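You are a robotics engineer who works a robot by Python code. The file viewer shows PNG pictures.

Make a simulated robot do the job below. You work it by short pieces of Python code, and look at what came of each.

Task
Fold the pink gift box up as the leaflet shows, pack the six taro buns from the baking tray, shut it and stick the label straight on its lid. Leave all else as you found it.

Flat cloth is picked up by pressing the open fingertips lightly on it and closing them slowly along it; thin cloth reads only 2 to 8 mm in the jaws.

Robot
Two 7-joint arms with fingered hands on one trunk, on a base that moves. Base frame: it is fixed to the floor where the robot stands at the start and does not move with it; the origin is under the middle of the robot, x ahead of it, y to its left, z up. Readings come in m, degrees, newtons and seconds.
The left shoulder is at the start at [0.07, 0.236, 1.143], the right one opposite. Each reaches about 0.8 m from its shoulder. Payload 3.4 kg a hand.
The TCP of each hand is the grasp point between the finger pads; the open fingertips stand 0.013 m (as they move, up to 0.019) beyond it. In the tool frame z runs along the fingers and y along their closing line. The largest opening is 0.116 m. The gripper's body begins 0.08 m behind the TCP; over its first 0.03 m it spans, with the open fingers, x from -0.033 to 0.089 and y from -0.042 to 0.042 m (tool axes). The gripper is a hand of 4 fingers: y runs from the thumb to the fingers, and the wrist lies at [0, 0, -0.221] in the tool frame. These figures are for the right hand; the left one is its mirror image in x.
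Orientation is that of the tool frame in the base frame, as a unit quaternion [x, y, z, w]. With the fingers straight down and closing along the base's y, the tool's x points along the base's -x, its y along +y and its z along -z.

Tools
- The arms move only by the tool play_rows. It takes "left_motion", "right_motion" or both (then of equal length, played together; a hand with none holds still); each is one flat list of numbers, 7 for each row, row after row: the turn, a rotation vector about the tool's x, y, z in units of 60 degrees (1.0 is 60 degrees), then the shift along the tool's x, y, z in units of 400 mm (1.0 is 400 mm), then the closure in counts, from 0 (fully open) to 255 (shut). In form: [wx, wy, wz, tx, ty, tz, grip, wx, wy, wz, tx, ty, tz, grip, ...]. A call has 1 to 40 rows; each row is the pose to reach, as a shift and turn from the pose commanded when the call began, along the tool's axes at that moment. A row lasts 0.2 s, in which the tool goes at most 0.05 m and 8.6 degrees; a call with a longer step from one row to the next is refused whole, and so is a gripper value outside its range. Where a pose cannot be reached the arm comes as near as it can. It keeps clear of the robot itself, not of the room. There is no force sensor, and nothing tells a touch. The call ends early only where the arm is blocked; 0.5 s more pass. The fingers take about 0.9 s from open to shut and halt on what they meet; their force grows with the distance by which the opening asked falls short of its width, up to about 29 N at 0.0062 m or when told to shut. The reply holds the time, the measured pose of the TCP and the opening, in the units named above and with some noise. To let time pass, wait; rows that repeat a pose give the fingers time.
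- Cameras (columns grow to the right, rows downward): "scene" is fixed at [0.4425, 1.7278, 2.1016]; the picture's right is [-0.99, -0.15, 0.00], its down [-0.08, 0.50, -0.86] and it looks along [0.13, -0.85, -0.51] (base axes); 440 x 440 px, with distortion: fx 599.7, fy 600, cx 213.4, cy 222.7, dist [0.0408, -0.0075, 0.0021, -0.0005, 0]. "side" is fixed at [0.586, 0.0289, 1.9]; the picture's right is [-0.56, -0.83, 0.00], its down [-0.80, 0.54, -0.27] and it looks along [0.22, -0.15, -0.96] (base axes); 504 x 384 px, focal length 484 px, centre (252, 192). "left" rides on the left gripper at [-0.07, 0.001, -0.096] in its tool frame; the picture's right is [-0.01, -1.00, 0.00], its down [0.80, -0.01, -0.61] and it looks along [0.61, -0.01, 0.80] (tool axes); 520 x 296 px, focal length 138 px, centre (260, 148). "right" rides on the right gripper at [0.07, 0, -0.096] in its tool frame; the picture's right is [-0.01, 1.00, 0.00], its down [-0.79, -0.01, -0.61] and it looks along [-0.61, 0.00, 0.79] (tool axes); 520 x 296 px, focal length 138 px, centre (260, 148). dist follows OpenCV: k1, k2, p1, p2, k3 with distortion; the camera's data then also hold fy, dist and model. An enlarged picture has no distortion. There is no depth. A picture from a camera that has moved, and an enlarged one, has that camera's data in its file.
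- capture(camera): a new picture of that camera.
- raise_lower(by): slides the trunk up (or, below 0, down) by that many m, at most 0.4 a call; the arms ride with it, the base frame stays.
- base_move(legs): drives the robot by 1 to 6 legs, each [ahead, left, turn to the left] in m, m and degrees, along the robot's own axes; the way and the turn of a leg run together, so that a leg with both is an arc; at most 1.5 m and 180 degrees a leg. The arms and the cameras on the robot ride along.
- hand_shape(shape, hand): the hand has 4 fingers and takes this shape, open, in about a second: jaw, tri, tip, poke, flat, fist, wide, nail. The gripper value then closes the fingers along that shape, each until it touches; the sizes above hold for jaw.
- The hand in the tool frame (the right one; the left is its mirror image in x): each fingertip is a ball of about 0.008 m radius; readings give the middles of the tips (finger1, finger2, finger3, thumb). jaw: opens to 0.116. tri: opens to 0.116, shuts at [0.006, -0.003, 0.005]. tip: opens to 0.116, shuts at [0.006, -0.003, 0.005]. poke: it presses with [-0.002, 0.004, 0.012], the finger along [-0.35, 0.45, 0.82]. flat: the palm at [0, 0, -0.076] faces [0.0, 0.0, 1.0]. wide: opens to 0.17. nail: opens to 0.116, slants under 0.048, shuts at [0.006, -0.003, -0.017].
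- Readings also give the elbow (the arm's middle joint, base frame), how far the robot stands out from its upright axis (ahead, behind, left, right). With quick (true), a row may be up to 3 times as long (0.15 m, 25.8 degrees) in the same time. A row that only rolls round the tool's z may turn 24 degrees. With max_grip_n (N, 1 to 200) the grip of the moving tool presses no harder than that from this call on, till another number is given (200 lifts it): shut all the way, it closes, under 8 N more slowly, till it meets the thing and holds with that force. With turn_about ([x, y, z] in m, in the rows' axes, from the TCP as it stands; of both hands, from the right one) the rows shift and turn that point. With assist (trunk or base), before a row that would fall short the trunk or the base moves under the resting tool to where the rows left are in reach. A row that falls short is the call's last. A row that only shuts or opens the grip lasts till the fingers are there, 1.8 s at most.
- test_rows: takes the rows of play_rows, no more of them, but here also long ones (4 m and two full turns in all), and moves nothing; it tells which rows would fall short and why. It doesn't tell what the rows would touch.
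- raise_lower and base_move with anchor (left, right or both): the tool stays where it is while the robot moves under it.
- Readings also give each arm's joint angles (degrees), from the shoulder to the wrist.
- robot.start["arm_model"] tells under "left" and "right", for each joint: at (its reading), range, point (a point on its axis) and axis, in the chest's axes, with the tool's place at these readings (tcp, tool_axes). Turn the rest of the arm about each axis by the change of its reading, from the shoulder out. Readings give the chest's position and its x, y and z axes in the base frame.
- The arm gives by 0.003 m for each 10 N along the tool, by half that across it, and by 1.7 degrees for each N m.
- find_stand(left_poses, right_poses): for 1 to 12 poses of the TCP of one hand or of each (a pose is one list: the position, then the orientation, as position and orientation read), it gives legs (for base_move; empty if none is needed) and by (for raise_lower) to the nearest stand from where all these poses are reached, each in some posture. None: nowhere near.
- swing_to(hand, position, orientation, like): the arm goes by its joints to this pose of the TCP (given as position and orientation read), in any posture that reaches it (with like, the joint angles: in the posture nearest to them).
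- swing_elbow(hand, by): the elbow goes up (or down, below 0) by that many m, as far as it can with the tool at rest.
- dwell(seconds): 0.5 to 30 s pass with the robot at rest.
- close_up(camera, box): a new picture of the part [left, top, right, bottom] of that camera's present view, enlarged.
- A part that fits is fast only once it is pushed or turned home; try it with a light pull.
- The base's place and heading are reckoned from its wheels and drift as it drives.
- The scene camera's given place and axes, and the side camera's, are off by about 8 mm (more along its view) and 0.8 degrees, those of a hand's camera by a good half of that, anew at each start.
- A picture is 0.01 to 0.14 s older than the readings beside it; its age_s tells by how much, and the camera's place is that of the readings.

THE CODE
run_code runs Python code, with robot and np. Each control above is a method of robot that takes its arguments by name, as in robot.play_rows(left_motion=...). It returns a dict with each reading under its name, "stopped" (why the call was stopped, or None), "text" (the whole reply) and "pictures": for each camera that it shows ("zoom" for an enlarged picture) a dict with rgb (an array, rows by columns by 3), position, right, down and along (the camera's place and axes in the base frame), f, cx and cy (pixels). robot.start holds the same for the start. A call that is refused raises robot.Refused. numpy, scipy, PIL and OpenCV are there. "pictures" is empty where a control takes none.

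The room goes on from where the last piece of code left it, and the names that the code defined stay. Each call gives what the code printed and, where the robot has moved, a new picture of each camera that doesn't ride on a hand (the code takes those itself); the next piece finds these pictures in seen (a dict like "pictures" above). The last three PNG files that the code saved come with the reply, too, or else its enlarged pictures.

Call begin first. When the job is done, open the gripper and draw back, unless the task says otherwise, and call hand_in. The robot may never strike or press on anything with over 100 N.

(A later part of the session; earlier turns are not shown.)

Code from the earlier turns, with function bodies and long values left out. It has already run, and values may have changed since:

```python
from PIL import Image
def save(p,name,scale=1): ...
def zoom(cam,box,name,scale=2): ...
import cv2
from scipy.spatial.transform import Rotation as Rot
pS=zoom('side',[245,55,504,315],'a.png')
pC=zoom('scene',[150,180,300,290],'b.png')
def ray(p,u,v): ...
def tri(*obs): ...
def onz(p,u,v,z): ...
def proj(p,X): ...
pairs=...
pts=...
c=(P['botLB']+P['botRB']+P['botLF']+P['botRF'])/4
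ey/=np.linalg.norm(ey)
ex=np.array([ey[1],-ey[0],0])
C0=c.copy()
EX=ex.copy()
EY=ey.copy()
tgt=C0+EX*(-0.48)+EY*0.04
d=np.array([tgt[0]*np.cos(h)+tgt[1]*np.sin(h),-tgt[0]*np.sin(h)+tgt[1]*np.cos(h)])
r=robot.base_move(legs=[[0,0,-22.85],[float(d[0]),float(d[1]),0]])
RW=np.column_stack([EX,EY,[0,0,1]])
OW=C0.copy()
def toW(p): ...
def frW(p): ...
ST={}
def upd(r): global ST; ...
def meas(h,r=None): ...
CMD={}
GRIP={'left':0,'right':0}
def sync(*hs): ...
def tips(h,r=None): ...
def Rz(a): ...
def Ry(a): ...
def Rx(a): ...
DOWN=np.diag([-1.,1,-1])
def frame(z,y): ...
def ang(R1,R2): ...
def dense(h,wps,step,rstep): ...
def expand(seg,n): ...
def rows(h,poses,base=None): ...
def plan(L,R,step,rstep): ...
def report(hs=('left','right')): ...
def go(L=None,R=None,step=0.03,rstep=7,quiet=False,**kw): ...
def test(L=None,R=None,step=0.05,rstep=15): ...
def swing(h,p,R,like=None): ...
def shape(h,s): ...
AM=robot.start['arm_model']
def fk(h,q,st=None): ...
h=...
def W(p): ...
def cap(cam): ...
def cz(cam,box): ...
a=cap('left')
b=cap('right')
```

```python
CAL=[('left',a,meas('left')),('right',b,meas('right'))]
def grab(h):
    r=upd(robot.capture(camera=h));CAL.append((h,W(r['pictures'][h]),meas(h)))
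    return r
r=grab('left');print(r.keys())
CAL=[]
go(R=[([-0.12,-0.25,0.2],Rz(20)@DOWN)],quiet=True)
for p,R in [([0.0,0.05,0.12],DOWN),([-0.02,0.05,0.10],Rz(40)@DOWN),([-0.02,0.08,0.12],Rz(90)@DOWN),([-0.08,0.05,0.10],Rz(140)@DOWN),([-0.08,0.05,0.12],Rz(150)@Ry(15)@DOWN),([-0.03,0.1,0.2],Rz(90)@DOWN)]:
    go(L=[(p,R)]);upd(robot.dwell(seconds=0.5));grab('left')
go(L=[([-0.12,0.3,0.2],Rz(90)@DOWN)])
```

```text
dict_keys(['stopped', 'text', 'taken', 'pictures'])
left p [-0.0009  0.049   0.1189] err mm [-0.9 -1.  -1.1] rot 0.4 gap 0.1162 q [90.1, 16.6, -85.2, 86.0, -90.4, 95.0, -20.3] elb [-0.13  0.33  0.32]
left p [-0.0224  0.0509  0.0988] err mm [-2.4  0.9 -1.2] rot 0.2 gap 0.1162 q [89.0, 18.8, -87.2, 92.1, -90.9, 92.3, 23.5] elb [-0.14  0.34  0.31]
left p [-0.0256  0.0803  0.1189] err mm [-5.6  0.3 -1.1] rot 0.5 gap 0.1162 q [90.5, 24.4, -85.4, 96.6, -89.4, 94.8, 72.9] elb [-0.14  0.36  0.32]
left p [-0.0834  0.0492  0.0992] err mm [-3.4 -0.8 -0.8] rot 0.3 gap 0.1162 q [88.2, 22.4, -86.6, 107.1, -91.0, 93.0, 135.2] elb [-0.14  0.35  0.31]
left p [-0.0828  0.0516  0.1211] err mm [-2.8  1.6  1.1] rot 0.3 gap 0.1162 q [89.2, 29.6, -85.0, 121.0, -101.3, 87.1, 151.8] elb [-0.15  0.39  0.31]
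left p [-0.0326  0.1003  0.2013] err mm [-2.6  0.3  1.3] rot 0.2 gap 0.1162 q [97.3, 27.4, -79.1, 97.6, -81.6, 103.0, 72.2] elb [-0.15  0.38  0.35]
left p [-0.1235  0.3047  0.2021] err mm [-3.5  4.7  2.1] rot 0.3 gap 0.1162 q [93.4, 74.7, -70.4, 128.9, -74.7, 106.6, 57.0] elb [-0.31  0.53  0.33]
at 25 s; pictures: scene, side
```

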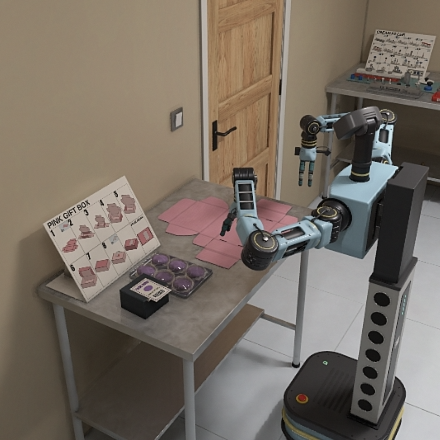

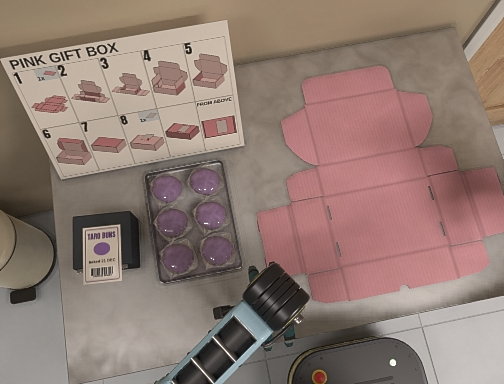

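```python
for i in range(5):
    upd(robot.dwell(seconds=0.5));print(meas('left')[0],meas('right')[0],ST['robot x, y, heading'],ST['chest position'])
for p,R in [([-0.02,-0.05,0.12],DOWN),([-0.02,-0.05,0.10],Rz(40)@DOWN),([-0.02,-0.08,0.12],Rz(90)@DOWN),([-0.03,-0.05,0.10],Rz(140)@DOWN),([-0.05,-0.03,0.12],Rz(90)@Ry(15)@DOWN),([-0.03,-0.1,0.2],Rz(60)@DOWN)]:
    go(R=[(p,R)]);upd(robot.dwell(seconds=0.5));grab('right')
go(R=[([-0.12,-0.25,0.2],Rz(60)@DOWN)])
```

```text
[-0.1236  0.3046  0.2022] [-0.1235 -0.2459  0.1992] [0.1821, -0.1312, -23.1] [0.1874, -0.13, 1.142]
[-0.1234  0.3046  0.2022] [-0.1235 -0.2459  0.1992] [0.1822, -0.1312, -23.1] [0.1874, -0.13, 1.142]
[-0.1234  0.3046  0.2022] [-0.1234 -0.246   0.1992] [0.1822, -0.1312, -23.1] [0.1874, -0.13, 1.142]
[-0.1234  0.3046  0.2022] [-0.1234 -0.246   0.1992] [0.1822, -0.1312, -23.1] [0.1874, -0.13, 1.142]
[-0.1234  0.3046  0.2022] [-0.1234 -0.246   0.1992] [0.1822, -0.1312, -23.1] [0.1874, -0.13, 1.142]
right p [-0.0319 -0.0655  0.1273] err mm [-11.9 -15.5   7.3] rot 1.9 gap 0.116 q [-65.5, 146.9, 68.5, 104.5, -71.9, 78.1, 153.3] elb [-0.19 -0.32  0.4 ]
right p [-0.0327 -0.0684  0.1076] err mm [-12.7 -18.4   7.6] rot 1.6 gap 0.116 q [-66.2, 146.4, 65.8, 105.8, -73.5, 74.5, 113.8] elb [-0.19 -0.33  0.4 ]
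right p [-0.0305 -0.095   0.1282] err mm [-10.5 -15.    8.2] rot 1.5 gap 0.116 q [-61.9, 142.6, 63.6, 106.5, -70.7, 76.1, 59.5] elb [-0.2  -0.35  0.41]
right p [-0.039  -0.0661  0.1058] err mm [ -9.  -16.1   5.8] rot 1.7 gap 0.116 q [-65.0, 147.0, 64.7, 107.0, -72.6, 73.9, 14.6] elb [-0.19 -0.33  0.4 ]
right p [-0.044  -0.0656  0.1095] err mm [  6.  -35.6 -10.5] rot 47.3 gap 0.116 q [-66.5, 146.4, 67.2, 109.0, -76.1, 76.2, 23.9] elb [-0.19 -0.33  0.4 ]
right p [ 0.0296 -0.1148  0.1723] err mm [ 59.6 -14.8 -27.7] rot 47.3 gap 0.116 q [-66.3, 146.5, 68.0, 79.0, -55.9, 87.2, 24.2] elb [-0.18 -0.33  0.4 ]
right p [ 0.0727 -0.276   0.1389] err mm [192.7 -26.  -61.1] rot 47.3 gap 0.116 q [-67.2, 141.3, 53.8, 59.1, -52.7, 89.2, -4.1] elb [-0.19 -0.35  0.39]
at 43 s; pictures: scene, side
```

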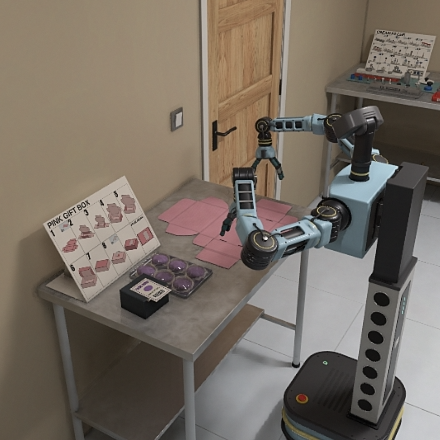

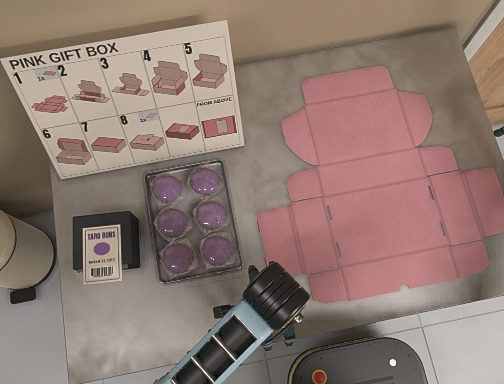

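```python
r=robot.test_rows(right_motion=rows('right',[(np.array([-0.02,-0.05,0.12]),DOWN,0)],base=meas('right')));print(r['text'],r.keys())
from scipy.optimize import least_squares
def ik(h,p,R,q0,st=None,wq=1e-4,margin=2):
    rg=np.array(AM[h]['range']);lo=rg[:,0]+margin;hi=rg[:,1]-margin;q0=np.clip(np.array(q0,float),lo+.01,hi-.01)
    def f(q):
        a,b,_,_=fk(h,q,st);return np.r_[(a-p)*10,Rot.from_matrix(b.T@R).as_rotvec(),wq*(q-q0)]
    s=least_squares(f,q0,bounds=(lo,hi),max_nfev=60);return s.x,np.linalg.norm(s.fun[:3])/10,np.degrees(np.linalg.norm(s.fun[3:6]))
for q0 in ([92,36,81,107,85,99,0],[92,36,-81,107,-85,99,0],[92,36,81,107,85,-99,0],[92,36,-81,107,85,-99,0]):
    q,e,er=ik('right',np.array([-0.06,-0.14,0.16]),Rz(90)@DOWN,q0);print(q.round(0),e,er,fk('right',q)[2][3])
```

```text
right hand would fall short: row 1 (row 1: joint 1, 2 at its end (1 is at the shoulder); short by 0.02 m and 8.0 degrees; another posture of the arm reaches the last pose; with assist the robot looks for a place from which the rows are in reach)
right fingertips at the last pose, as now bent (base frame): [[0.578, -0.325, 0.945], [0.613, -0.34, 0.945], [0.562, -0.461, 0.945], [0.527, -0.446, 0.945]] dict_keys(['stopped', 'text', 'right hand would fall short', 'right fingertips at the last pose, as now bent (base frame)', 'pictures'])
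[135. -21. 145.  97.  58.  91. -46.] 0.03350654472292964 34.35573240251137 [-0.2067 -0.1152  0.483 ]
[ 93.  52. -82. 115. -83.  99.  63.] 1.3692061826661363e-06 0.0024832426657575967 [-0.2193 -0.3949  0.3307]
[  72.   46.  -57.  115.   86. -113. -116.] 2.1562470185191786e-06 0.007325146913906398 [-0.2092 -0.3786  0.2644]
[  88.   51.  -76.  115.   94. -102. -116.] 2.298281483478265e-06 0.004531561623769064 [-0.2166 -0.393   0.3156]
at 43 s; pictures: scene, side
```

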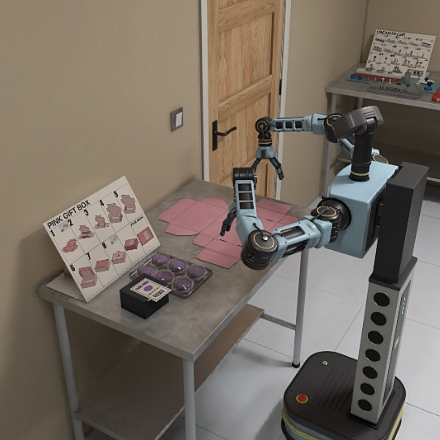

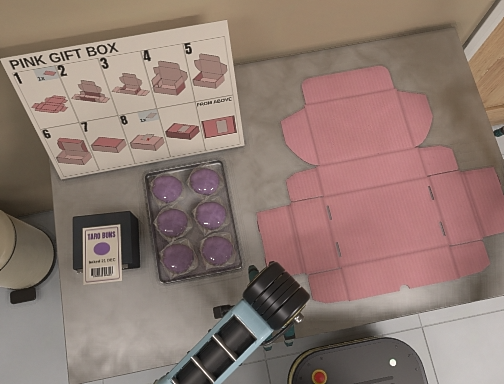

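```python
def go(L=None,R=None,step=0.03,rstep=7,quiet=False,tol=0.02,**kw):
    out=plan(L,R,step,rstep);n=len(next(iter(out.values())))
    for i in range(0,n,40):
        mo={h+'_motion':rows(h,o[i:i+40]) for h,o in out.items()}
        t=robot.test_rows(**mo)
        if 'short' in t['text']:
            print(t['text'][:600]);raise RuntimeError('would fall short')
        r=upd(robot.play_rows(**mo,**kw))
        for h,o in out.items(): e=o[i:i+40][-1];CMD[h]=(e[0],e[1]);GRIP[h]=e[2]
        extra=[k for k in r if k not in KEYS]
        if extra: print({k:r[k] for k in extra})
        bad=[h for h in out if np.linalg.norm(meas(h)[0]-CMD[h][0])>tol or ang(meas(h)[1],CMD[h][1])>6]
        if r['stopped'] or bad or 'short' in r['text']:
            print('STOPPED',r['stopped'],bad);report(out);sync(*out);raise RuntimeError('stopped')
    if not quiet: report(out)
    return r
KEYS=set(ST.keys());print(KEYS)
sync('right')
go(R=[(CMD['right'][0]+[-0.1,0,0.1],None)])
swing('right',[-0.06,-0.2,0.24],Rz(90)@DOWN,like=[93,52,-82,115,-83,99,63])
```

```text
{'chest axes', 'left_fingertips', 'right_joint angles', 'left_finger_gap', 'trunk travel left (down, up)', 'time_s', 'pictures', 'right_shape', 'robot x, y, heading', 'left_orientation', 'stands out', 'text', 'right_elbow', 'chest position', 'stopped', 'left_shape', 'left_elbow', 'right_fingertips', 'right_orientation', 'left_position', 'right_position', "right joints allow a turn about the tool's z of", 'right_finger_gap', 'left_joint angles'}
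right p [-0.0311 -0.2748  0.2393] err mm [-3.8  1.2  0.4] rot 0.2 gap 0.116 q [-42.9, 124.0, 51.1, 89.1, -53.4, 97.7, 10.2] elb [-0.28 -0.41  0.43]
right p [-0.0593 -0.2005  0.2407] err mm [ 0.7 -0.5  0.7] rot 0.2 gap 0.116 q [102.6, 58.6, -77.9, 110.6, -75.3, 108.6, 54.6] elb [-0.25 -0.42  0.36]
at 50 s; pictures: scene, side
```

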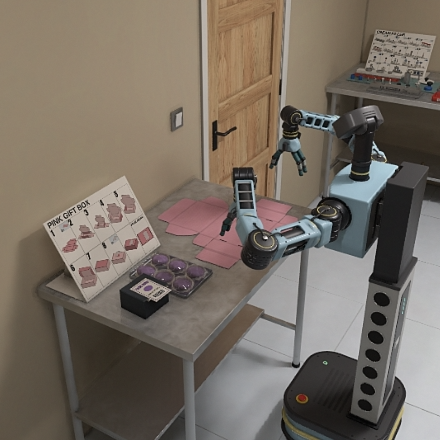

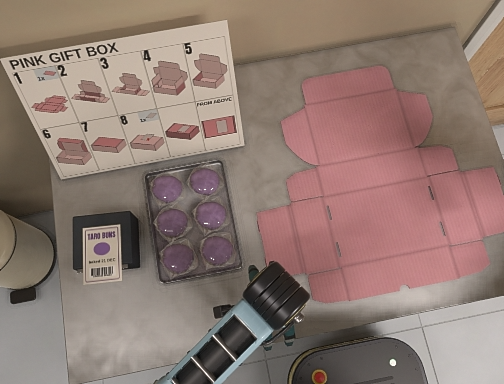

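```python
for p,R in [([-0.02,-0.05,0.12],Rz(180)@DOWN),([-0.02,-0.08,0.12],Rz(130)@DOWN),([-0.08,-0.05,0.12],Rz(30)@DOWN)]:
    go(R=[(p,R)]);upd(robot.dwell(seconds=0.5));grab('right')
go(R=[([-0.14,-0.28,0.2],Rz(90)@DOWN)])
SL=np.array([[0.0441,0.121,0],[-0.0425,0.121,0],[0.0433,-0.1197,0],[-0.0421,-0.1197,0]])
from scipy import ndimage as ndi
def pinkness(rgb):
    x=rgb.astype(float);return (x[...,0]-x[...,1])/(x.sum(-1)/3+10)
def findslot(p,X,rad=14):
    u=proj(p,X);H,Wd=p['rgb'].shape[:2]
    if not(5<u[0]<Wd-5 and 5<u[1]<H-5): return None
    k=pinkness(p['rgb']);x=p['rgb'].astype(float);rr=x[...,0]-x[...,1]
    y0,y1,x0,x1=[int(v) for v in (max(0,u[1]-40),u[1]+40,max(0,u[0]-40),u[0]+40)]
    sub=rr[y0:y1,x0:x1];bg=np.percentile(sub,70);w=np.clip((bg-sub)/bg,0,1)
    lab,n=ndi.label(w>0.35,np.ones((3,3)));best=None
    for i in range(1,n+1):
        m=lab==i
        if m[0].any() or m[-1].any() or m[:,0].any() or m[:,-1].any() or m.sum()<5: continue
        m2=ndi.binary_dilation(m);cy,cx=ndi.center_of_mass(w*m2);cc=np.array([cx+x0+.5,cy+y0+.5]);dd=np.linalg.norm(cc-u)
        if dd<rad and (best is None or dd<best[0]): best=(dd,cc)
    return None if best is None else best[1]
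OBS=[]
for i,(h,p,m) in enumerate(CAL):
    for j in range(4):
        u=findslot(p,SL[j])
        if u is not None: OBS.append((i,j,u))
print(len(OBS),[(i,j,(u-proj(CAL[i][1],SL[j])).round(1).tolist()) for i,j,u in OBS])
```

```text
right p [-0.0191 -0.0507  0.1199] err mm [ 0.9 -0.7 -0.1] rot 0.5 gap 0.116 q [88.4, 31.9, -83.7, 100.0, -90.4, 95.8, -22.5] elb [-0.16 -0.32  0.31]
right p [-0.0197 -0.0803  0.1206] err mm [ 0.3 -0.3  0.6] rot 0.2 gap 0.116 q [88.7, 37.4, -83.8, 102.8, -89.8, 95.5, 25.1] elb [-0.18 -0.34  0.31]
right p [-0.0803 -0.0506  0.1207] err mm [-0.3 -0.6  0.7] rot 0.2 gap 0.116 q [86.7, 36.8, -83.5, 115.0, -90.5, 95.4, 137.5] elb [-0.17 -0.34  0.32]
right p [-0.1383 -0.2822  0.2026] err mm [ 1.7 -2.2  2.6] rot 0.1 gap 0.116 q [89.0, 86.1, -69.3, 129.8, -77.3, 105.1, 44.8] elb [-0.37 -0.47  0.34]
12 [(0, 0, [-11.6, -2.5]), (0, 1, [-8.1, 3.5]), (0, 2, [10.0, -1.8]), (2, 1, [9.9, 2.8]), (2, 2, [8.5, 8.4]), (5, 0, [10.3, 2.8]), (5, 1, [8.2, 2.6]), (6, 2, [3.8, 12.8]), (9, 3, [-12.1, 4.6]), (12, 2, [-2.7, -10.2]), (12, 3, [-4.4, 2.9]), (14, 3, [2.4, -10.2])]
at 66 s; pictures: scene, side
```

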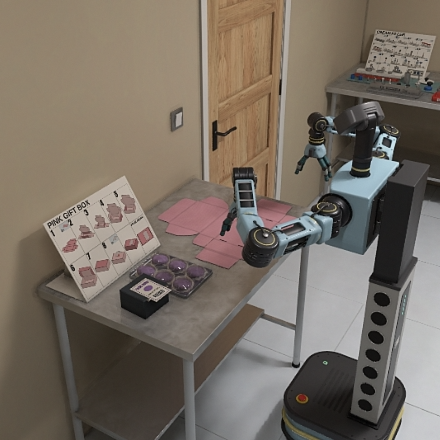

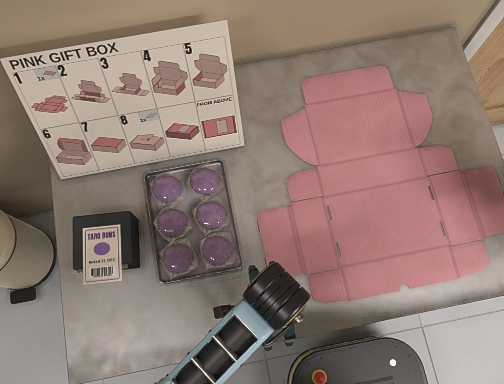

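```python
def corr(p,e):
    q=dict(p);Rc=np.column_stack([p['right'],p['down'],p['along']]);q['position']=p['position']+Rc@e[:3];Rn=Rc@Rot.from_rotvec(e[3:6]).as_matrix()
    q['right'],q['down'],q['along']=Rn.T;return q
E={'left':np.zeros(6),'right':np.zeros(6),'side':np.zeros(6),'scene':np.zeros(6)}
def slots(b,w,l): return np.array([Rz(b[3])@np.array([sx*l,sy*w,0])+b[:3] for sx,sy in((1,1),(-1,1),(1,-1),(-1,-1))])
x=np.r_[0,0,0,0,0.1203,0.043,np.zeros(12)]
def res(x):
    S=slots(x[:4],x[4],x[5]);e={'left':x[6:12],'right':x[12:18]}
    return np.r_[np.concatenate([proj(corr(CAL[i][1],e[CAL[i][0]]),S[j])-u for i,j,u in OBS]),x[6:9]/.005*.4,x[9:12]/.01*.4,x[12:15]/.005*.4,x[15:18]/.01*.4]
for it in range(3):
    s=least_squares(res,x,loss='soft_l1',f_scale=0.7);x=s.x;print(x,np.sqrt(np.mean(s.fun**2)),len(OBS))
    E['left'],E['right']=x[6:12],x[12:18];S=slots(x[:4],x[4],x[5]);OBS=[]
    for i,(h,p,m) in enumerate(CAL):
        for j in range(4):
            u=findslot(corr(p,E[h]),S[j],rad=5)
            if u is not None: OBS.append((i,j,u))
print(res(x)[:-12].round(1));XC=x.copy()
```

```text
[ 0.0112  0.01    0.0271 -0.9319  0.1161  0.0424  0.0007 -0.0035 -0.0017  0.0053 -0.0117  0.0056  0.004   0.0048  0.0022  0.0186 -0.0089 -0.0196] 4.1578109172866755 12
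[ 0.0104  0.01    0.0317 -0.644   0.1148  0.0411  0.0005 -0.0002 -0.0019  0.0073 -0.0095  0.004   0.0025  0.0004  0.0049  0.004  -0.0026  0.0009] 0.44818171621219094 25
[ 0.0104  0.01    0.0325 -0.6445  0.1149  0.0411  0.0004  0.0005 -0.0028  0.0079 -0.0097  0.004   0.0026 -0.0008  0.0035 -0.0052 -0.0033  0.0024] 0.45496555027867264 28
[ 0.3  0.6  0.2  0.1  0.2  0.   1.1 -0.8 -0.1 -0.6 -0.9 -0.  -0.5  0.6 -0.3  0.  -0.4  0.1 -0.   0.1  0.3  0.5  0.4  0.  -0.3  0.1 -0.4  0.  -0.4 -0.2  0.
 -0.2 -0.7  0.3 -0.3  1.1  0.6  0.4  0.5 -0.9  0.2 -0.8  0.3 -0.   0.2 -0.4 -0.6 -0.3 -0.3 -1.4  0.4  0.2  0.1  0.1 -0.   1.1]
at 66 s; pictures: none, as the robot has not moved
```

```python
oldRW,oldOW=RW.copy(),OW.copy()
OW=frW([XC[0],XC[1],XC[2]-0.003]);RW=RW@Rz(XC[3]);print(OW,RW)
def rebase(p):
    q=dict(p);q['position']=toW(oldRW@p['position']+oldOW)
    for k in ('right','down','along'): q[k]=RW.T@oldRW@p[k]
    return q
CAL=[(h,rebase(p),m) for h,p,m in CAL];sync()
def cap(cam): return corr(W(robot.capture(camera=cam)['pictures'][cam]),E[cam])
def cz(cam,box): return corr(W(robot.close_up(camera=cam,box=[float(b) for b in box])['pictures']['zoom']),E[cam])
def projs(p,X):
    d=np.array(X)-p['position'];z=d@p['along'];x=(d@p['right'])/z;y=(d@p['down'])/z
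    if 'dist' in p:
        k1,k2,p1,p2,k3=p['dist'];r2=x*x+y*y;s=1+k1*r2+k2*r2*r2
        x,y=x*s+2*p1*x*y+p2*(r2+2*x*x),y*s+p1*(r2+2*y*y)+2*p2*x*y
    u=np.stack([p['cx']+p['f']*x,p['cy']+p.get('fy',p['f'])*y],-1);u[z<0.005]=-1e4;return u
def ortho(p,x0,x1,y0,y1,z,res=0.0006):
    xs=np.arange(x1,x0,-res);ys=np.arange(y1,y0,-res);X,Y=np.meshgrid(xs,ys,indexing='ij')
    u=(projs(p,np.stack([X,Y,X*0+z],-1))-0.5).astype('float32')
    return cv2.remap(np.ascontiguousarray(p['rgb']),u[...,0],u[...,1],cv2.INTER_CUBIC)
ims=np.array([ortho(corr(p,E[h]),-0.24,0.42,-0.34,0.34,0.003) for h,p,m in CAL]).astype(float)
ims[ims.sum(-1)==0]=np.nan
bad=(ims[...,1]>ims[...,0]+4)|(ims.sum(-1)<130);ims[bad]=np.nan
O=np.nan_to_num(np.nanmedian(ims,0)).astype('uint8');Image.fromarray(O).save('a.png');print(O.shape)
```

```text
[ 0.6231 -0.3472  0.8595] [[ 0.9171  0.3987  0.    ]
 [-0.3987  0.9171  0.    ]
 [ 0.      0.      1.    ]]
(1100, 1134, 3)
at 66 s; pictures: a.png
```

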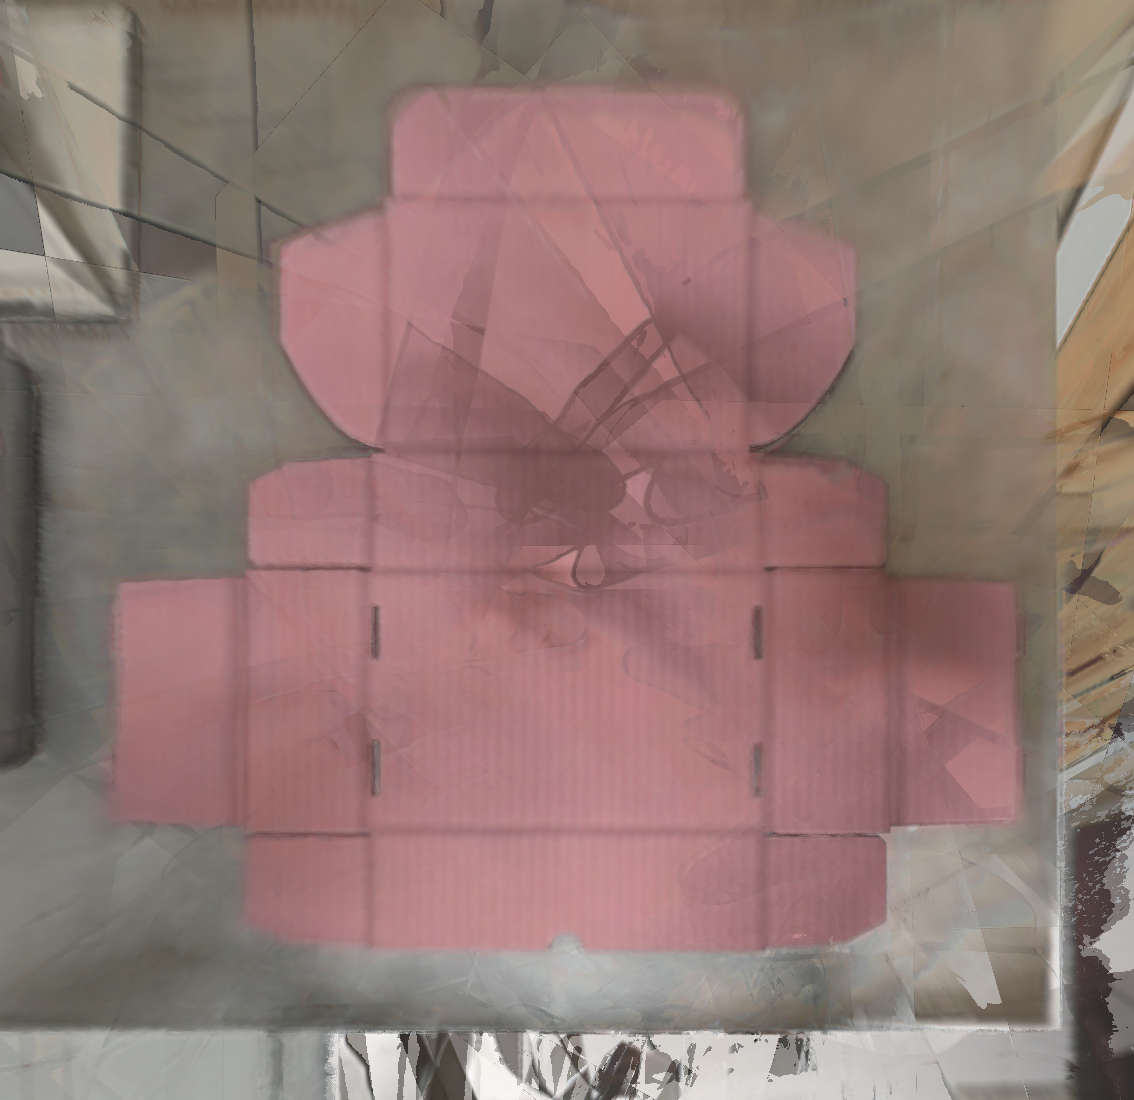

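```python
MP={'slotLb':(.0411,.1149),'slotLf':(-.0411,.1149),'slotRb':(.0411,-.1149),'slotRf':(-.0411,-.1149),'Lin_b':(.0715,.2695),'Lin_f':(-.0725,.2695),'Rin_b':(.0715,-.2695),'wingL':(.274,.1725),'wingR':(.274,-.1725),'notch':(-.1395,0),'lidL':(.3006,.109),'lidR':(.3006,-.109),'frontL':(-.1494,.118),'frontR':(-.1494,-.118)}
def fitcam(name,p,obs,tol=0.5):
    def f(e): q=corr(p,e);return np.r_[np.concatenate([projs(q,np.array([X]))[0]-u for X,u in obs]),e[:3]/.012*tol,e[3:]/.016*tol]
    s=least_squares(f,np.zeros(6),loss='soft_l1');print(name,s.x,s.fun.round(1));E[name]=s.x
fitcam('side',W(pS),[(np.r_[MP[k],0.003],np.array(pts[k])/2) for k in MP])
fitcam('scene',W(pC),[(np.r_[MP[k],0.003],np.array(pairs[k][1])/2) for k in pairs])
from PIL import ImageDraw
BOX=dict(x=0,y=0,yaw=0,F=0,B=0,eFL=0,eFR=0,eBL=0,eBR=0,SL=0,SR=0,sL=0,sR=0,iL=0,iR=0,lid=0,tuck=0,wL=0,wR=0)
HD,HW,HH=0.078,0.118,0.0715
def hinge(pt,ax,a):
    T=np.eye(4);Q=Rot.from_rotvec(np.array(ax,float)*np.radians(a)).as_matrix();T[:3,:3]=Q;pt=np.array([pt[0],pt[1],0.0015]);T[:3,3]=pt-Q@pt;return T
def xf(b=None,**kw):
    b=dict(b or BOX,**kw);T0=np.eye(4);T0[:3,:3]=Rz(b['yaw']);T0[:2,3]=b['x'],b['y'];T={'bot':T0}
    T['F']=T0@hinge((-HD,0),(0,1,0),b['F']);T['B']=T0@hinge((HD,0),(0,-1,0),b['B'])
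    T['lid']=T['B']@hinge((HD+HH,0),(0,-1,0),b['lid']);T['tuck']=T['lid']@hinge((.3006,0),(0,-1,0),b['tuck'])
    for n,s in (('L',1),('R',-1)):
        T['eF'+n]=T['F']@hinge((0,s*HW),(s,0,0),b['eF'+n]);T['eB'+n]=T['B']@hinge((0,s*HW),(s,0,0),b['eB'+n])
        T['S'+n]=T0@hinge((0,s*.1215),(s,0,0),b['S'+n]);T['s'+n]=T['S'+n]@hinge((0,s*.193),(s,0,0),b['s'+n]);T['i'+n]=T['s'+n]@hinge((0,s*.200),(s,0,0),b['i'+n])
        T['w'+n]=T['lid']@hinge((0,s*.109),(s,0,0),b['w'+n])
    return T
def rect(x0,x1,y0,y1): return [(x0,y0),(x1,y0),(x1,y1),(x0,y1)]
POLY={'bot':rect(-HD,HD,-.1215,.1215),'F':rect(-.1494,-HD,-HW,HW),'B':rect(HD,.1494,-HW,HW),'lid':rect(.1494,.3006,-.109,.109),'tuck':[(.3006,.106),(.355,.106),(.368,.09),(.368,-.09),(.355,-.106),(.3006,-.106)]}
for n,s in (('L',1),('R',-1)):
    e=[(.080,HW),(.080,.191),(.131,.191),(.143,.168),(.146,HW)]
    POLY['eB'+n]=[(a,s*b) for a,b in e];POLY['eF'+n]=[(-a,s*b) for a,b in e]
    POLY['S'+n]=rect(-HD,HD,s*.1215,s*.193);POLY['s'+n]=rect(-.075,.075,s*.193,s*.2);POLY['i'+n]=[(-.075,s*.2),(.075,s*.2),(.072,s*.2695),(-.072,s*.2695)]
    POLY['w'+n]=[(a,s*b) for a,b in [(.151,.109),(.158,.13),(.18,.153),(.212,.1725),(.274,.1725),(.295,.109)]]
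def ap(T,p): p=np.array(p,float);return p@T[:3,:3].T+T[:3,3]
def polys(b=None,**kw):
    T=xf(b,**kw);return {k:ap(T[k],[(a,c,0.0015) for a,c in POLY[k]]) for k in POLY}
def over(p,name,scale=2,b=None,model=True,marks=(),**kw):
    im=Image.fromarray(p['rgb']).resize((int(p['rgb'].shape[1]*scale),int(p['rgb'].shape[0]*scale)),Image.LANCZOS);d=ImageDraw.Draw(im)
    if model:
        for k,v in polys(b,**kw).items():
            for i in range(len(v)):
                u=projs(p,np.linspace(v[i-1],v[i],8))*scale
                for j in range(7):
                    if u[j,0]>-5e3 and u[j+1,0]>-5e3: d.line([tuple(u[j]),tuple(u[j+1])],fill=(0,255,255),width=1)
    for X in marks:
        u=projs(p,np.array([X]))[0]*scale;d.ellipse([u[0]-3,u[1]-3,u[0]+3,u[1]+3],outline=(255,255,0))
    im.save(name)
SB=[245,55,504,315];CB=[150,140,320,310]
over(cz('side',SB),'a.png',marks=list(tips('left'))+list(tips('right')));over(cz('scene',CB),'b.png',marks=list(tips('left'))+list(tips('right')))
```

```text
side [ 0.0078 -0.0043  0.0149  0.0113 -0.0052  0.0091] [ 0.5  0.2 -0.1 -0.4 -0.1  0.2  0.1  0.4 -0.   0.2  0.2  0.   0.7  0.2  0.3 -0.2 -0.8 -0.3 -1.4 -0.   0.2 -0.2 -1.2 -0.   0.4 -0.6  0.2  0.7  0.3 -0.2  0.6
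  0.4 -0.2  0.3]
scene [-0.0084 -0.0061  0.0346  0.0084  0.006   0.0189] [ 0.   0.2 -0.4  0.1 -0.1 -0.1 -0.  -0.   0.3 -0.2 -0.4  0.1  0.3 -0.1 -0.   0.2  0.3 -0.2 -0.4 -0.3  1.4  0.3  0.2  0.6]
at 66 s; pictures: a.png, b.png
```

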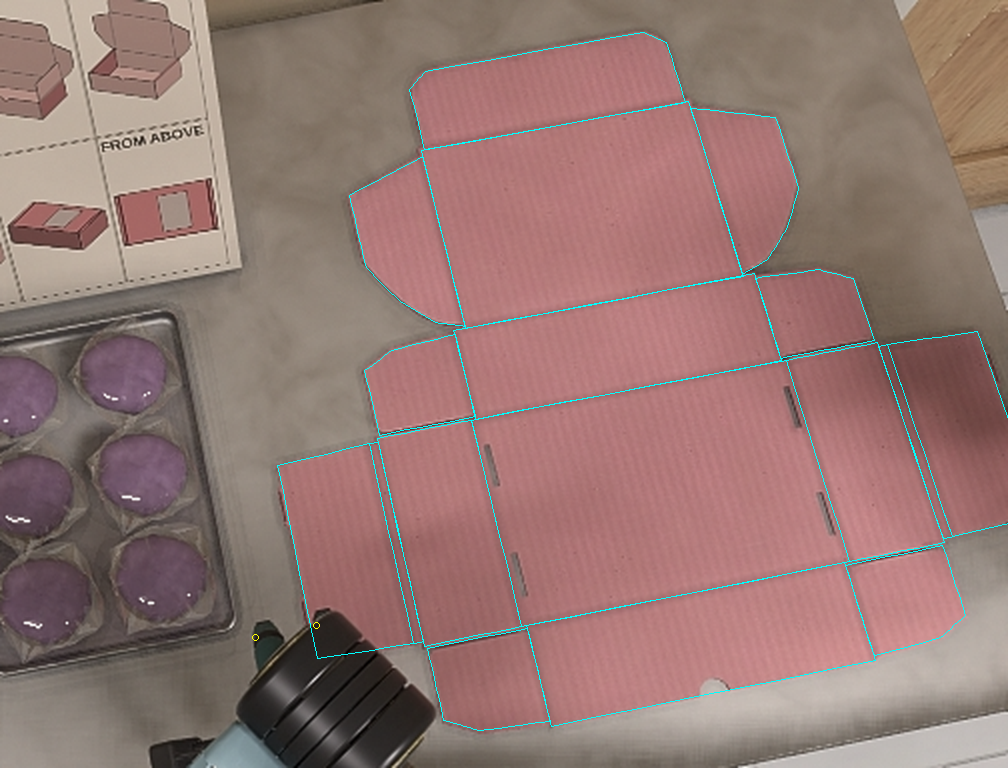

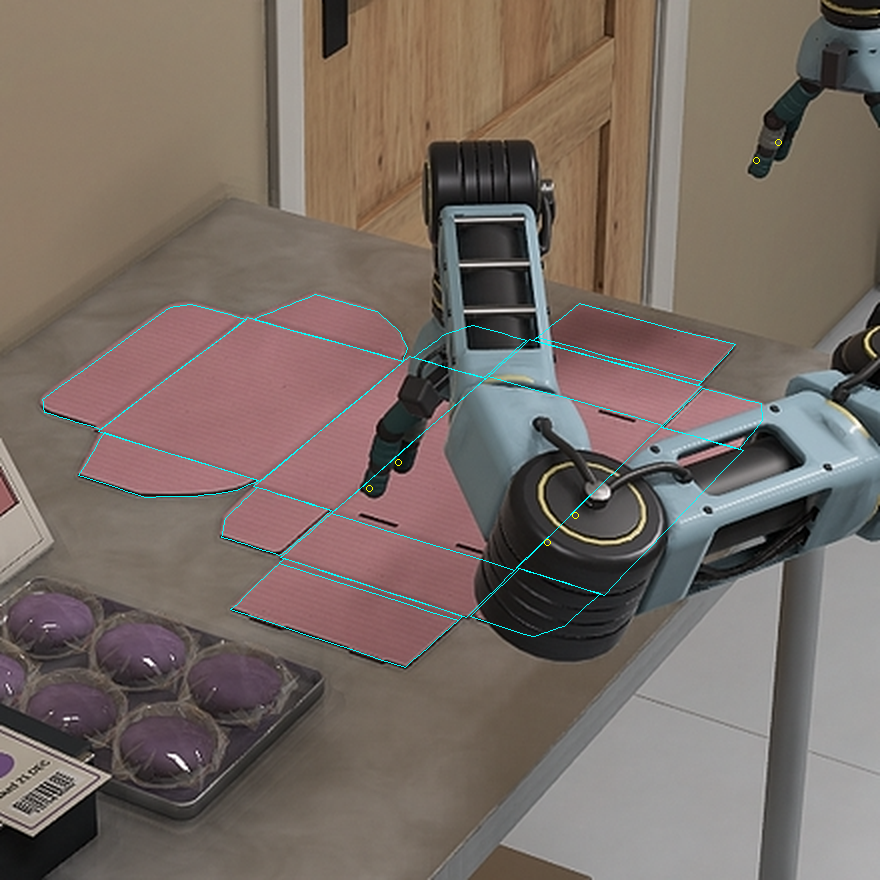

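```python
go(L=[([-0.2,0.42,0.2],Rz(90)@DOWN)],R=[([-0.05,-0.1,0.12],Rz(90)@DOWN)])
def zat(cam,X,half):
    p=cap(cam);u=projs(p,np.array([X]))[0];H,Wd=p['rgb'].shape[:2];hx=half*Wd/H if cam!='scene' else half
    x0=np.clip(u[0]-hx,0,Wd-2*hx);y0=np.clip(u[1]-half,0,H-2*half)
    return cz(cam,[x0,y0,x0+2*hx,y0+2*half])
def mont(ims,name,cols=4,scale=1):
    h,w=ims[0].shape[:2];n=len(ims);M=np.zeros((h*((n+cols-1)//cols),w*cols,3),'uint8')
    for i,m in enumerate(ims): M[i//cols*h:(i//cols+1)*h,i%cols*w:(i%cols+1)*w]=m
    save({'rgb':M},name,scale)
A=[];Bq=[]
for s,g in [('nail',140),('nail',180),('nail',215),('nail',255),('poke',0),('poke',255),('flat',0),('fist',0),('jaw',255),('tip',255),('tri',255),('wide',0)]:
    if ST['right_shape']!=s: shape('right',s)
    go(R=[(None,None,g),(None,None,g)],quiet=True);print(s,g,ST['right_finger_gap'],ST['right_fingertips'])
    A.append(zat('scene',CMD['right'][0]+[0,0,0.04],30)['rgb']);Bq.append(cz('right',[130,70,390,218])['rgb'])
mont(A,'a.png',4,0.9);mont(Bq,'b.png',3)
```

```text
{"left joints allow a turn about the tool's z of": [200.0, -140.0]}
left p [-0.1998  0.4191  0.1973] err mm [ 0.2 -0.9 -2.7] rot 0.1 gap 0.1162 q [92.0, 104.4, -66.3, 131.1, -73.1, 109.4, 29.4] elb [-0.46  0.53  0.31]
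right p [-0.0539 -0.0989  0.1185] err mm [-3.9  1.1 -1.5] rot 0.1 gap 0.116 q [87.5, 40.8, -80.2, 109.5, -89.2, 98.4, 68.6] elb [-0.19 -0.37  0.3 ]
nail 140 0.053 [[0.0192, 0.0319, -0.0104], [-0.0191, 0.031, -0.01], [-0.0192, -0.0314, -0.0096], [0.0179, -0.0319, -0.0105]]
nail 180 0.0341 [[0.0187, 0.0245, -0.017], [-0.0186, 0.0251, -0.0171], [-0.0189, -0.0247, -0.0174], [0.0191, -0.0244, -0.0171]]
nail 215 0.0194 [[0.0189, 0.0174, -0.0179], [-0.0191, 0.0169, -0.0179], [-0.0183, -0.0168, -0.019], [0.0188, -0.0169, -0.0178]]
nail 255 0.0 [[0.0192, 0.0049, -0.018], [-0.0188, 0.0049, -0.0181], [-0.0196, -0.005, -0.0192], [0.0193, -0.0045, -0.0194]]
poke 0 0.0 [[0.0189, 0.0133, -0.0207], [-0.0187, 0.0133, -0.0207], [-0.0192, -0.0123, -0.0211], [0.0012, 0.0002, 0.0061]]
poke 255 0.0 [[0.0189, 0.0133, -0.0207], [-0.0187, 0.0133, -0.0207], [-0.0192, -0.0123, -0.0211], [0.0012, 0.0002, 0.0061]]
flat 0 0.0 [[0.0193, 0.0204, 0.0153], [-0.0192, 0.0102, 0.0135], [-0.019, -0.0109, 0.0131], [0.0087, 0.0192, 0.0021]]
fist 0 0.0 [[0.019, -0.016, 0.0004], [-0.0185, 0.0045, 0.0083], [-0.0196, -0.0026, 0.0072], [0.0077, -0.0021, 0.0046]]
jaw 255 0.0001 [[0.0192, 0.0058, 0.0048], [-0.019, 0.003, 0.0041], [-0.0197, -0.005, 0.004], [0.0182, -0.0033, 0.0044]]
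tip 255 0.0 [[0.019, 0.0061, 0.0047], [-0.0191, 0.0045, 0.0035], [-0.0189, -0.0038, 0.0039], [0.018, -0.0027, 0.0032]]
tri 255 0.0001 [[0.0194, 0.0068, 0.0047], [-0.0191, 0.0053, 0.0046], [-0.0186, -0.004, 0.0036], [0.0192, -0.002, 0.0034]]
wide 0 0.1699 [[0.0188, 0.0942, -0.0128], [-0.0186, 0.0946, -0.0139], [-0.0188, -0.0936, -0.0125], [0.0194, -0.094, -0.0131]]
at 100 s; pictures: scene, side, a.png, b.png
```

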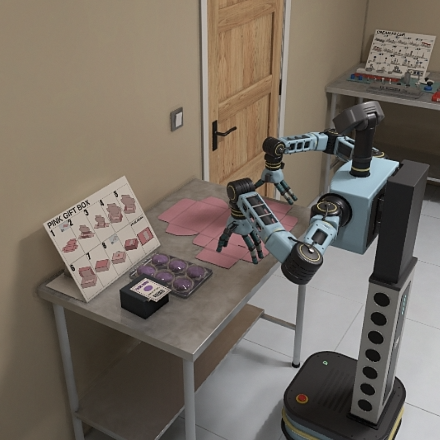

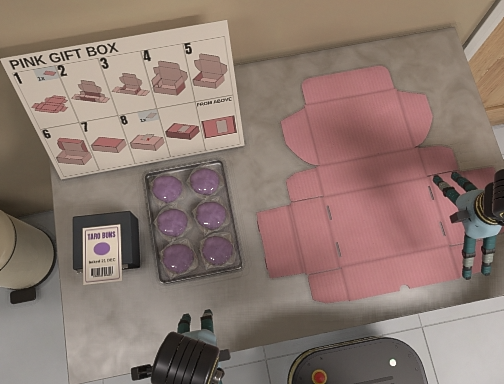

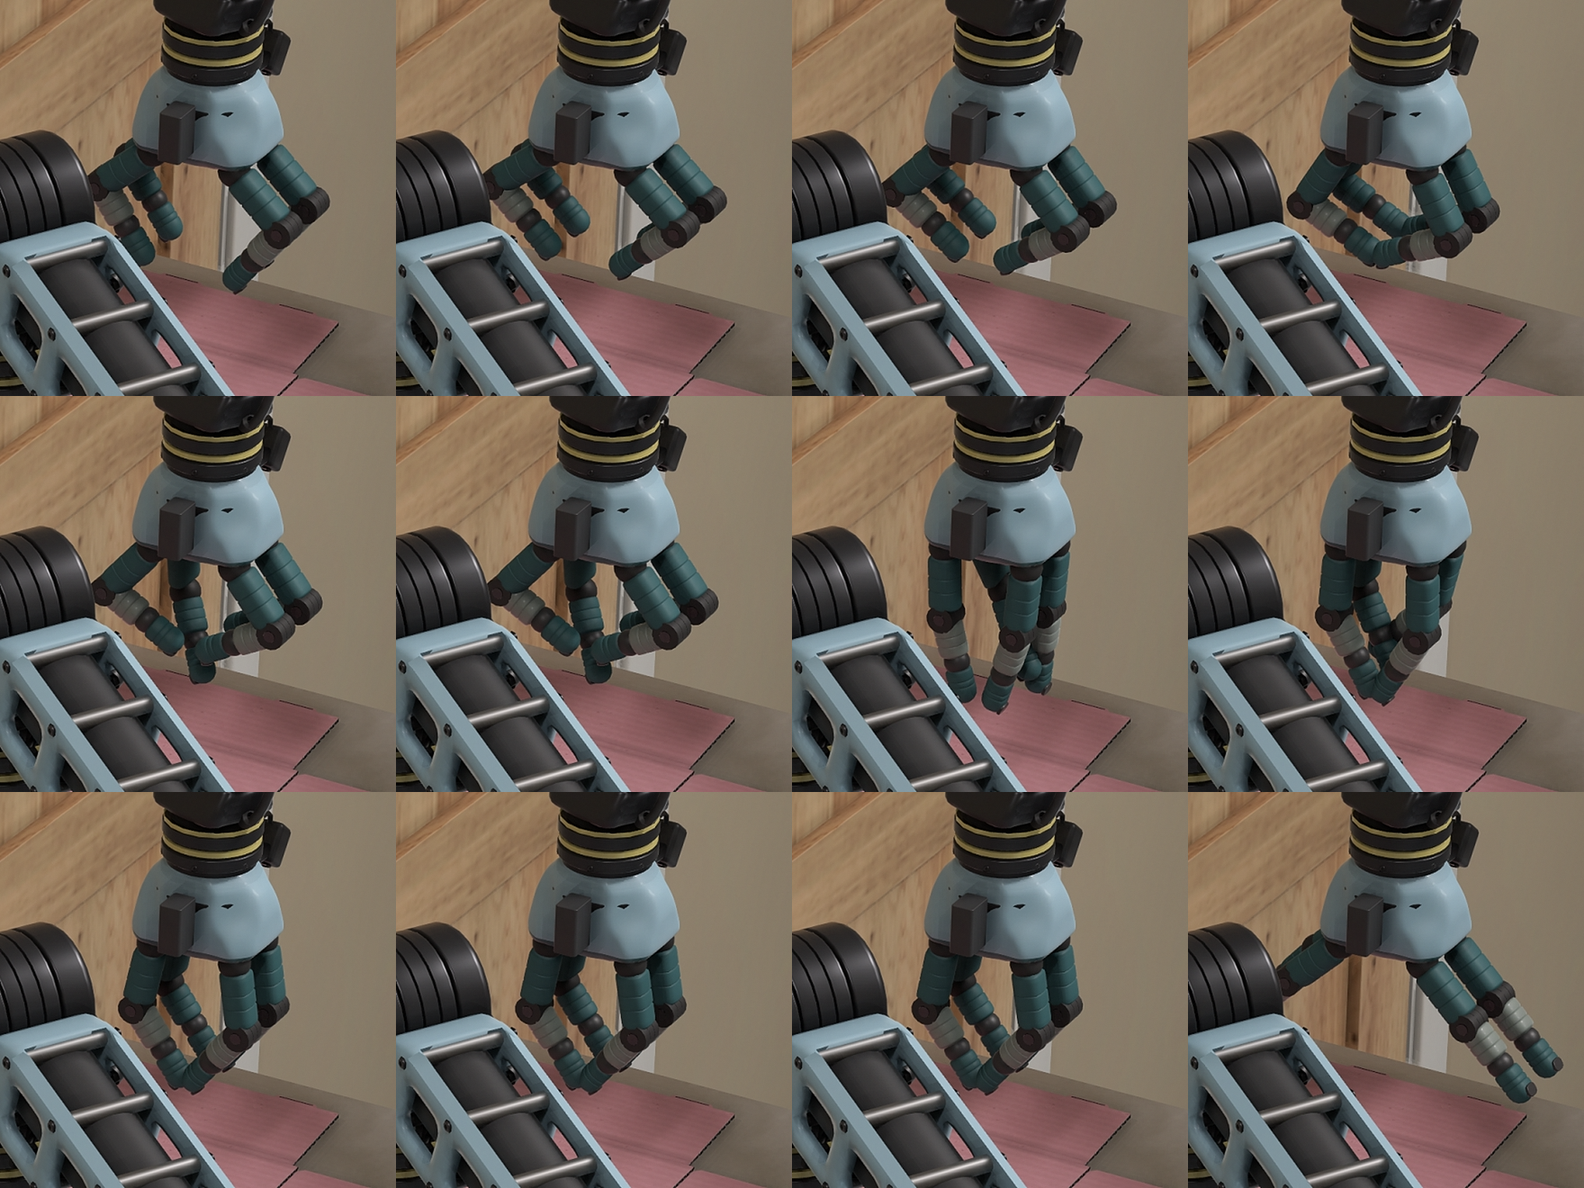

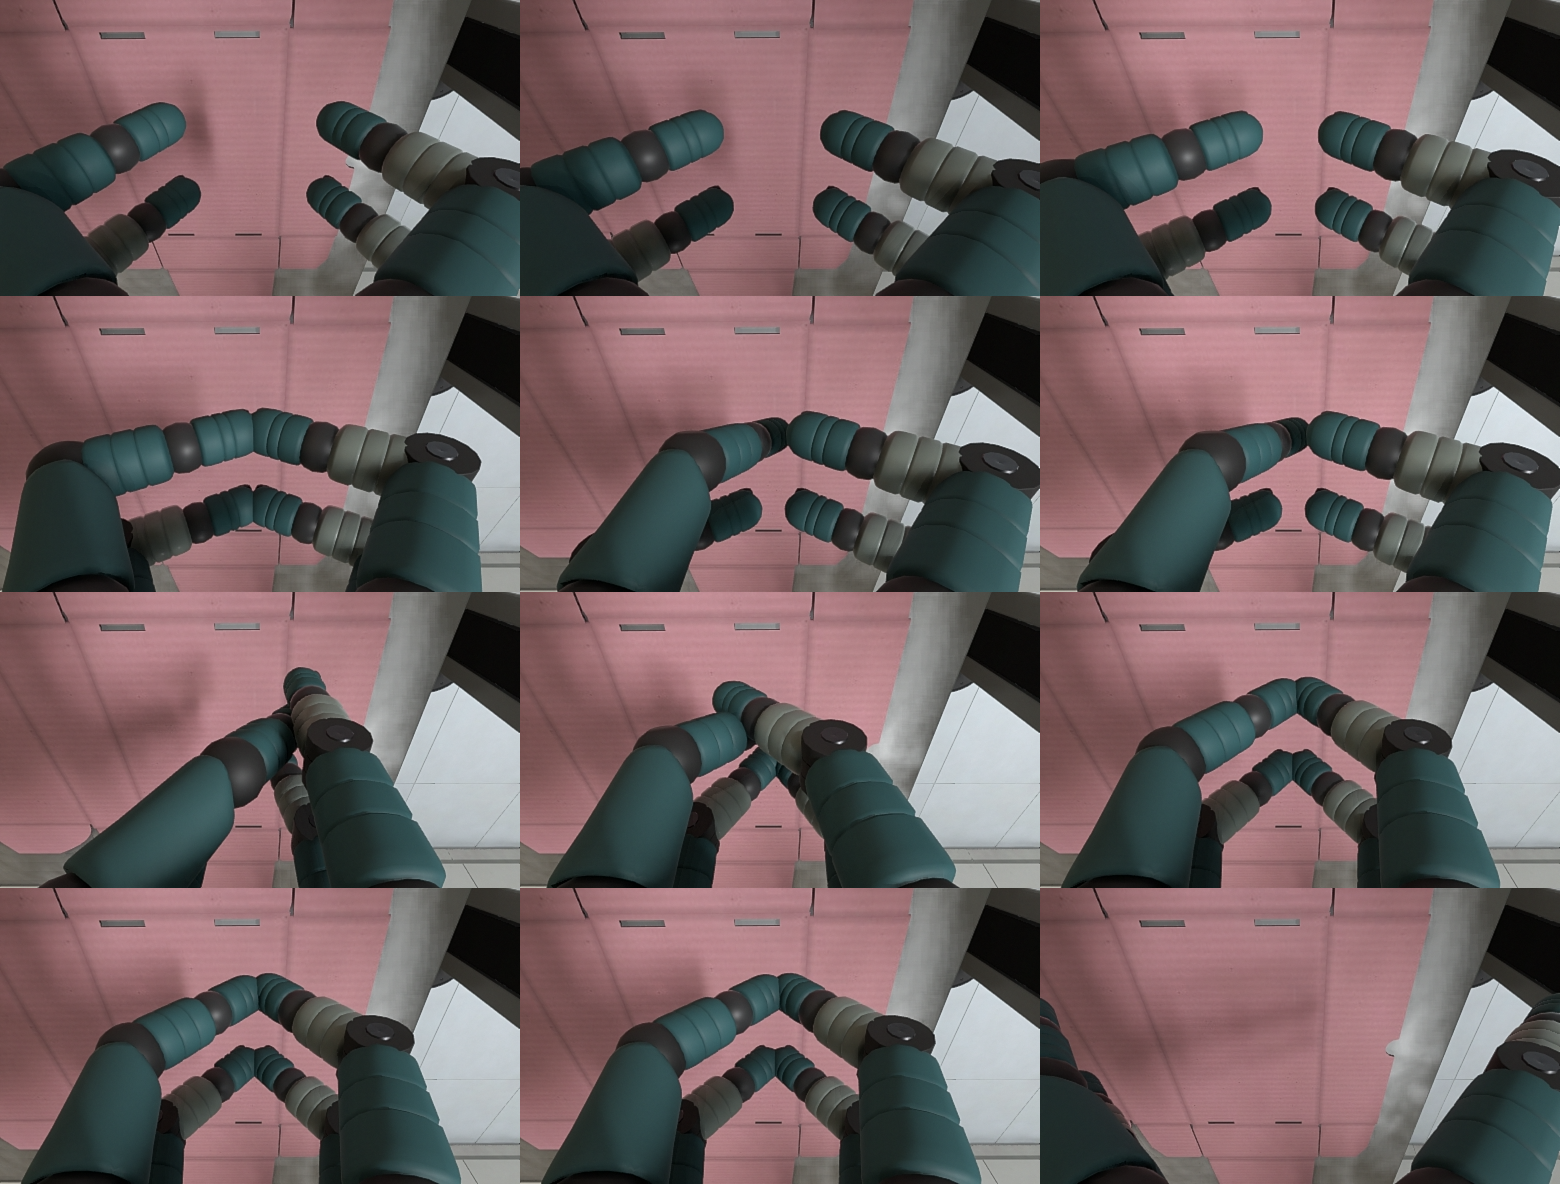

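```python
KEYS|={"left joints allow a turn about the tool's z of"}
go(R=[([-0.16,-0.2,0.15],None)],quiet=True);shape('right','nail')
def H(yaw,tx=0,ty=0):
    # fingers lean towards +x by tx and towards +y by ty
    return Ry(-tx)@Rx(ty)@Rz(yaw)@DOWN
def fine(h,p,R=None,g=None):
    upd(robot.dwell(seconds=0.5));sync(h);go(**{h[0].upper():[(p,R,g)]},step=0.015,quiet=True)
go(L=[([-0.1,0.25,0.15],H(90),200),([0.02,0.075,0.06],H(90))])
fine('left',[0.02,0.075,0.026],H(90))
for z in (0.022,0.019,0.017,0.016,0.015,0.014,0.013,0.012):
    go(L=[([0.02,0.075,z],None)],quiet=True);upd(robot.dwell(seconds=0.5));e=meas('left')[0]-CMD['left'][0]
    print(z,(e*1000).round(1),tips('left')[:,2],np.array(ST['left_fingertips']).mean(0),ST['left_finger_gap'])
    if e[2]>0.002: break
```

```text
left p [0.0165 0.0717 0.0571] err mm [-3.5 -3.3 -2.9] rot 0.1 gap 0.0252 q [83.6, 19.6, -84.6, 82.0, -96.4, 92.4, 62.0] elb [-0.15  0.33  0.27]
0.022 [-0.5 -0.3 -0.5] [0.0178 0.0168 0.0161 0.0164] [-0.0002 -0.0004  0.0047] 0.0252
0.019 [ 0.8  0.6 -0.2] [0.0151 0.0141 0.0134 0.0137] [-0.0002 -0.0004  0.0047] 0.0252
0.017 [0.6 1.1 0.4] [0.0137 0.0127 0.012  0.0123] [-0.0002 -0.0004  0.0047] 0.0251
0.016 [0.8 1.3 1.3] [0.0136 0.0127 0.012  0.0122] [-0.0002 -0.0004  0.0047] 0.0251
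0.015 [0.6 1.3 2.3] [0.0135 0.0126 0.012  0.0121] [ 0.0001 -0.0005  0.0047] 0.0248
at 114 s; pictures: scene, side
```

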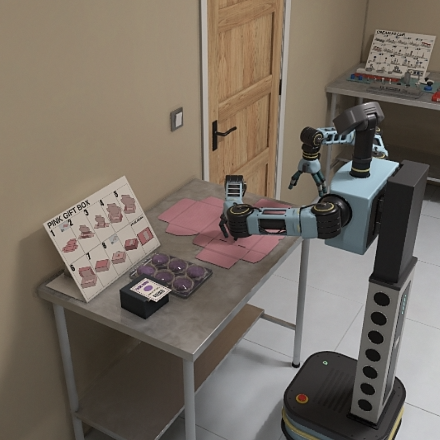

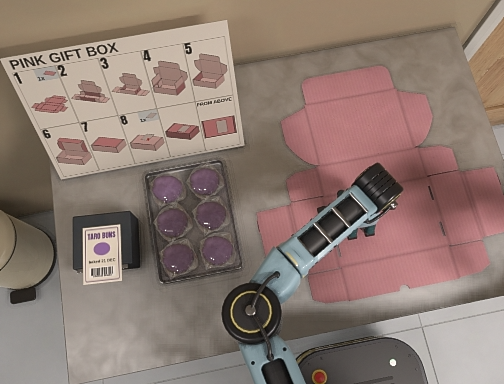

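```python
def at(P,R,loc): return np.array(P,float)-R@np.array(loc,float)
Rn=H(90,12);NL=np.array([0,0.0248,-0.017])
go(R=[(at([-0.168,-0.06,0.05],Rn,NL),Rn,180)])
fine('right',at([-0.168,-0.06,0.018],Rn,NL),Rn)
def probe(h,d,n,thr=0.0012,show=True):
    d=np.array(d,float);u=d/np.linalg.norm(d);upd(robot.dwell(seconds=0.5));e0=meas(h)[0]-CMD[h][0];f0=np.array(ST[h+'_fingertips'])
    for i in range(n):
        go(**{h[0].upper():[(CMD[h][0]+d,None)]},quiet=True);upd(robot.dwell(seconds=0.5));e=meas(h)[0]-CMD[h][0]-e0;df=np.linalg.norm(np.array(ST[h+'_fingertips'])-f0,axis=1)
        if show: print(i,meas(h)[0],(e*1000).round(1),'tipz',(tips(h)[:,2]*1000).round(1),'df',(df*1000).round(1))
        if -e@u>thr or df.max()>thr: return True
    return False
probe('right',[0,0,-0.001],12,thr=0.0008)
save(cz('right',[130,70,390,218]),'a.png',2);print(tips('right'))
```

```text
right p [-0.1427 -0.0594  0.0371] err mm [-2.5  0.6 -1.5] rot 0.4 gap 0.0332 q [79.0, 40.4, -89.7, 134.8, -112.6, 91.6, 94.1] elb [-0.19 -0.36  0.26]
0 [-0.14   -0.0581  0.0043] [ 1.3 -0.3 -0.6] tipz [15.9 15.9 27.1 25.6] df [0. 0. 0. 0.]
1 [-0.14   -0.0581  0.0043] [ 1.3 -0.3  0.4] tipz [15.9 15.9 27.1 25.6] df [0. 0. 0. 0.]
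2 [-0.1377 -0.0588  0.0033] [ 3.6 -1.   0.4] tipz [14.9 14.9 26.1 24.6] df [0. 0. 0. 0.]
3 [-0.1403 -0.0597  0.002 ] [ 1.1 -1.9  0.1] tipz [13.6 13.6 24.8 23.3] df [0. 0. 0. 0.]
4 [-0.1376 -0.057   0.0016] [3.7 0.7 0.7] tipz [13.2 13.2 24.4 22.9] df [0. 0. 0. 0.]
5 [-0.139  -0.0599 -0.0008] [ 2.3 -2.1 -0.7] tipz [10.8 10.8 22.  20.5] df [0. 0. 0. 0.]
6 [-0.1394 -0.0581 -0.0008] [ 1.9 -0.4  0.3] tipz [10.8 10.8 22.  20.5] df [0. 0. 0. 0.]
7 [-0.14   -0.0589 -0.0041] [ 1.4 -1.1 -2. ] tipz [ 7.3  7.4 18.7 17.2] df [1.1 0.2 0.  0. ]
[[-0.167  -0.0777  0.0073]
 [-0.1679 -0.0397  0.0074]
 [-0.1197 -0.0393  0.0187]
 [-0.1203 -0.0774  0.0172]]
at 128 s; pictures: scene, side, a.png
```

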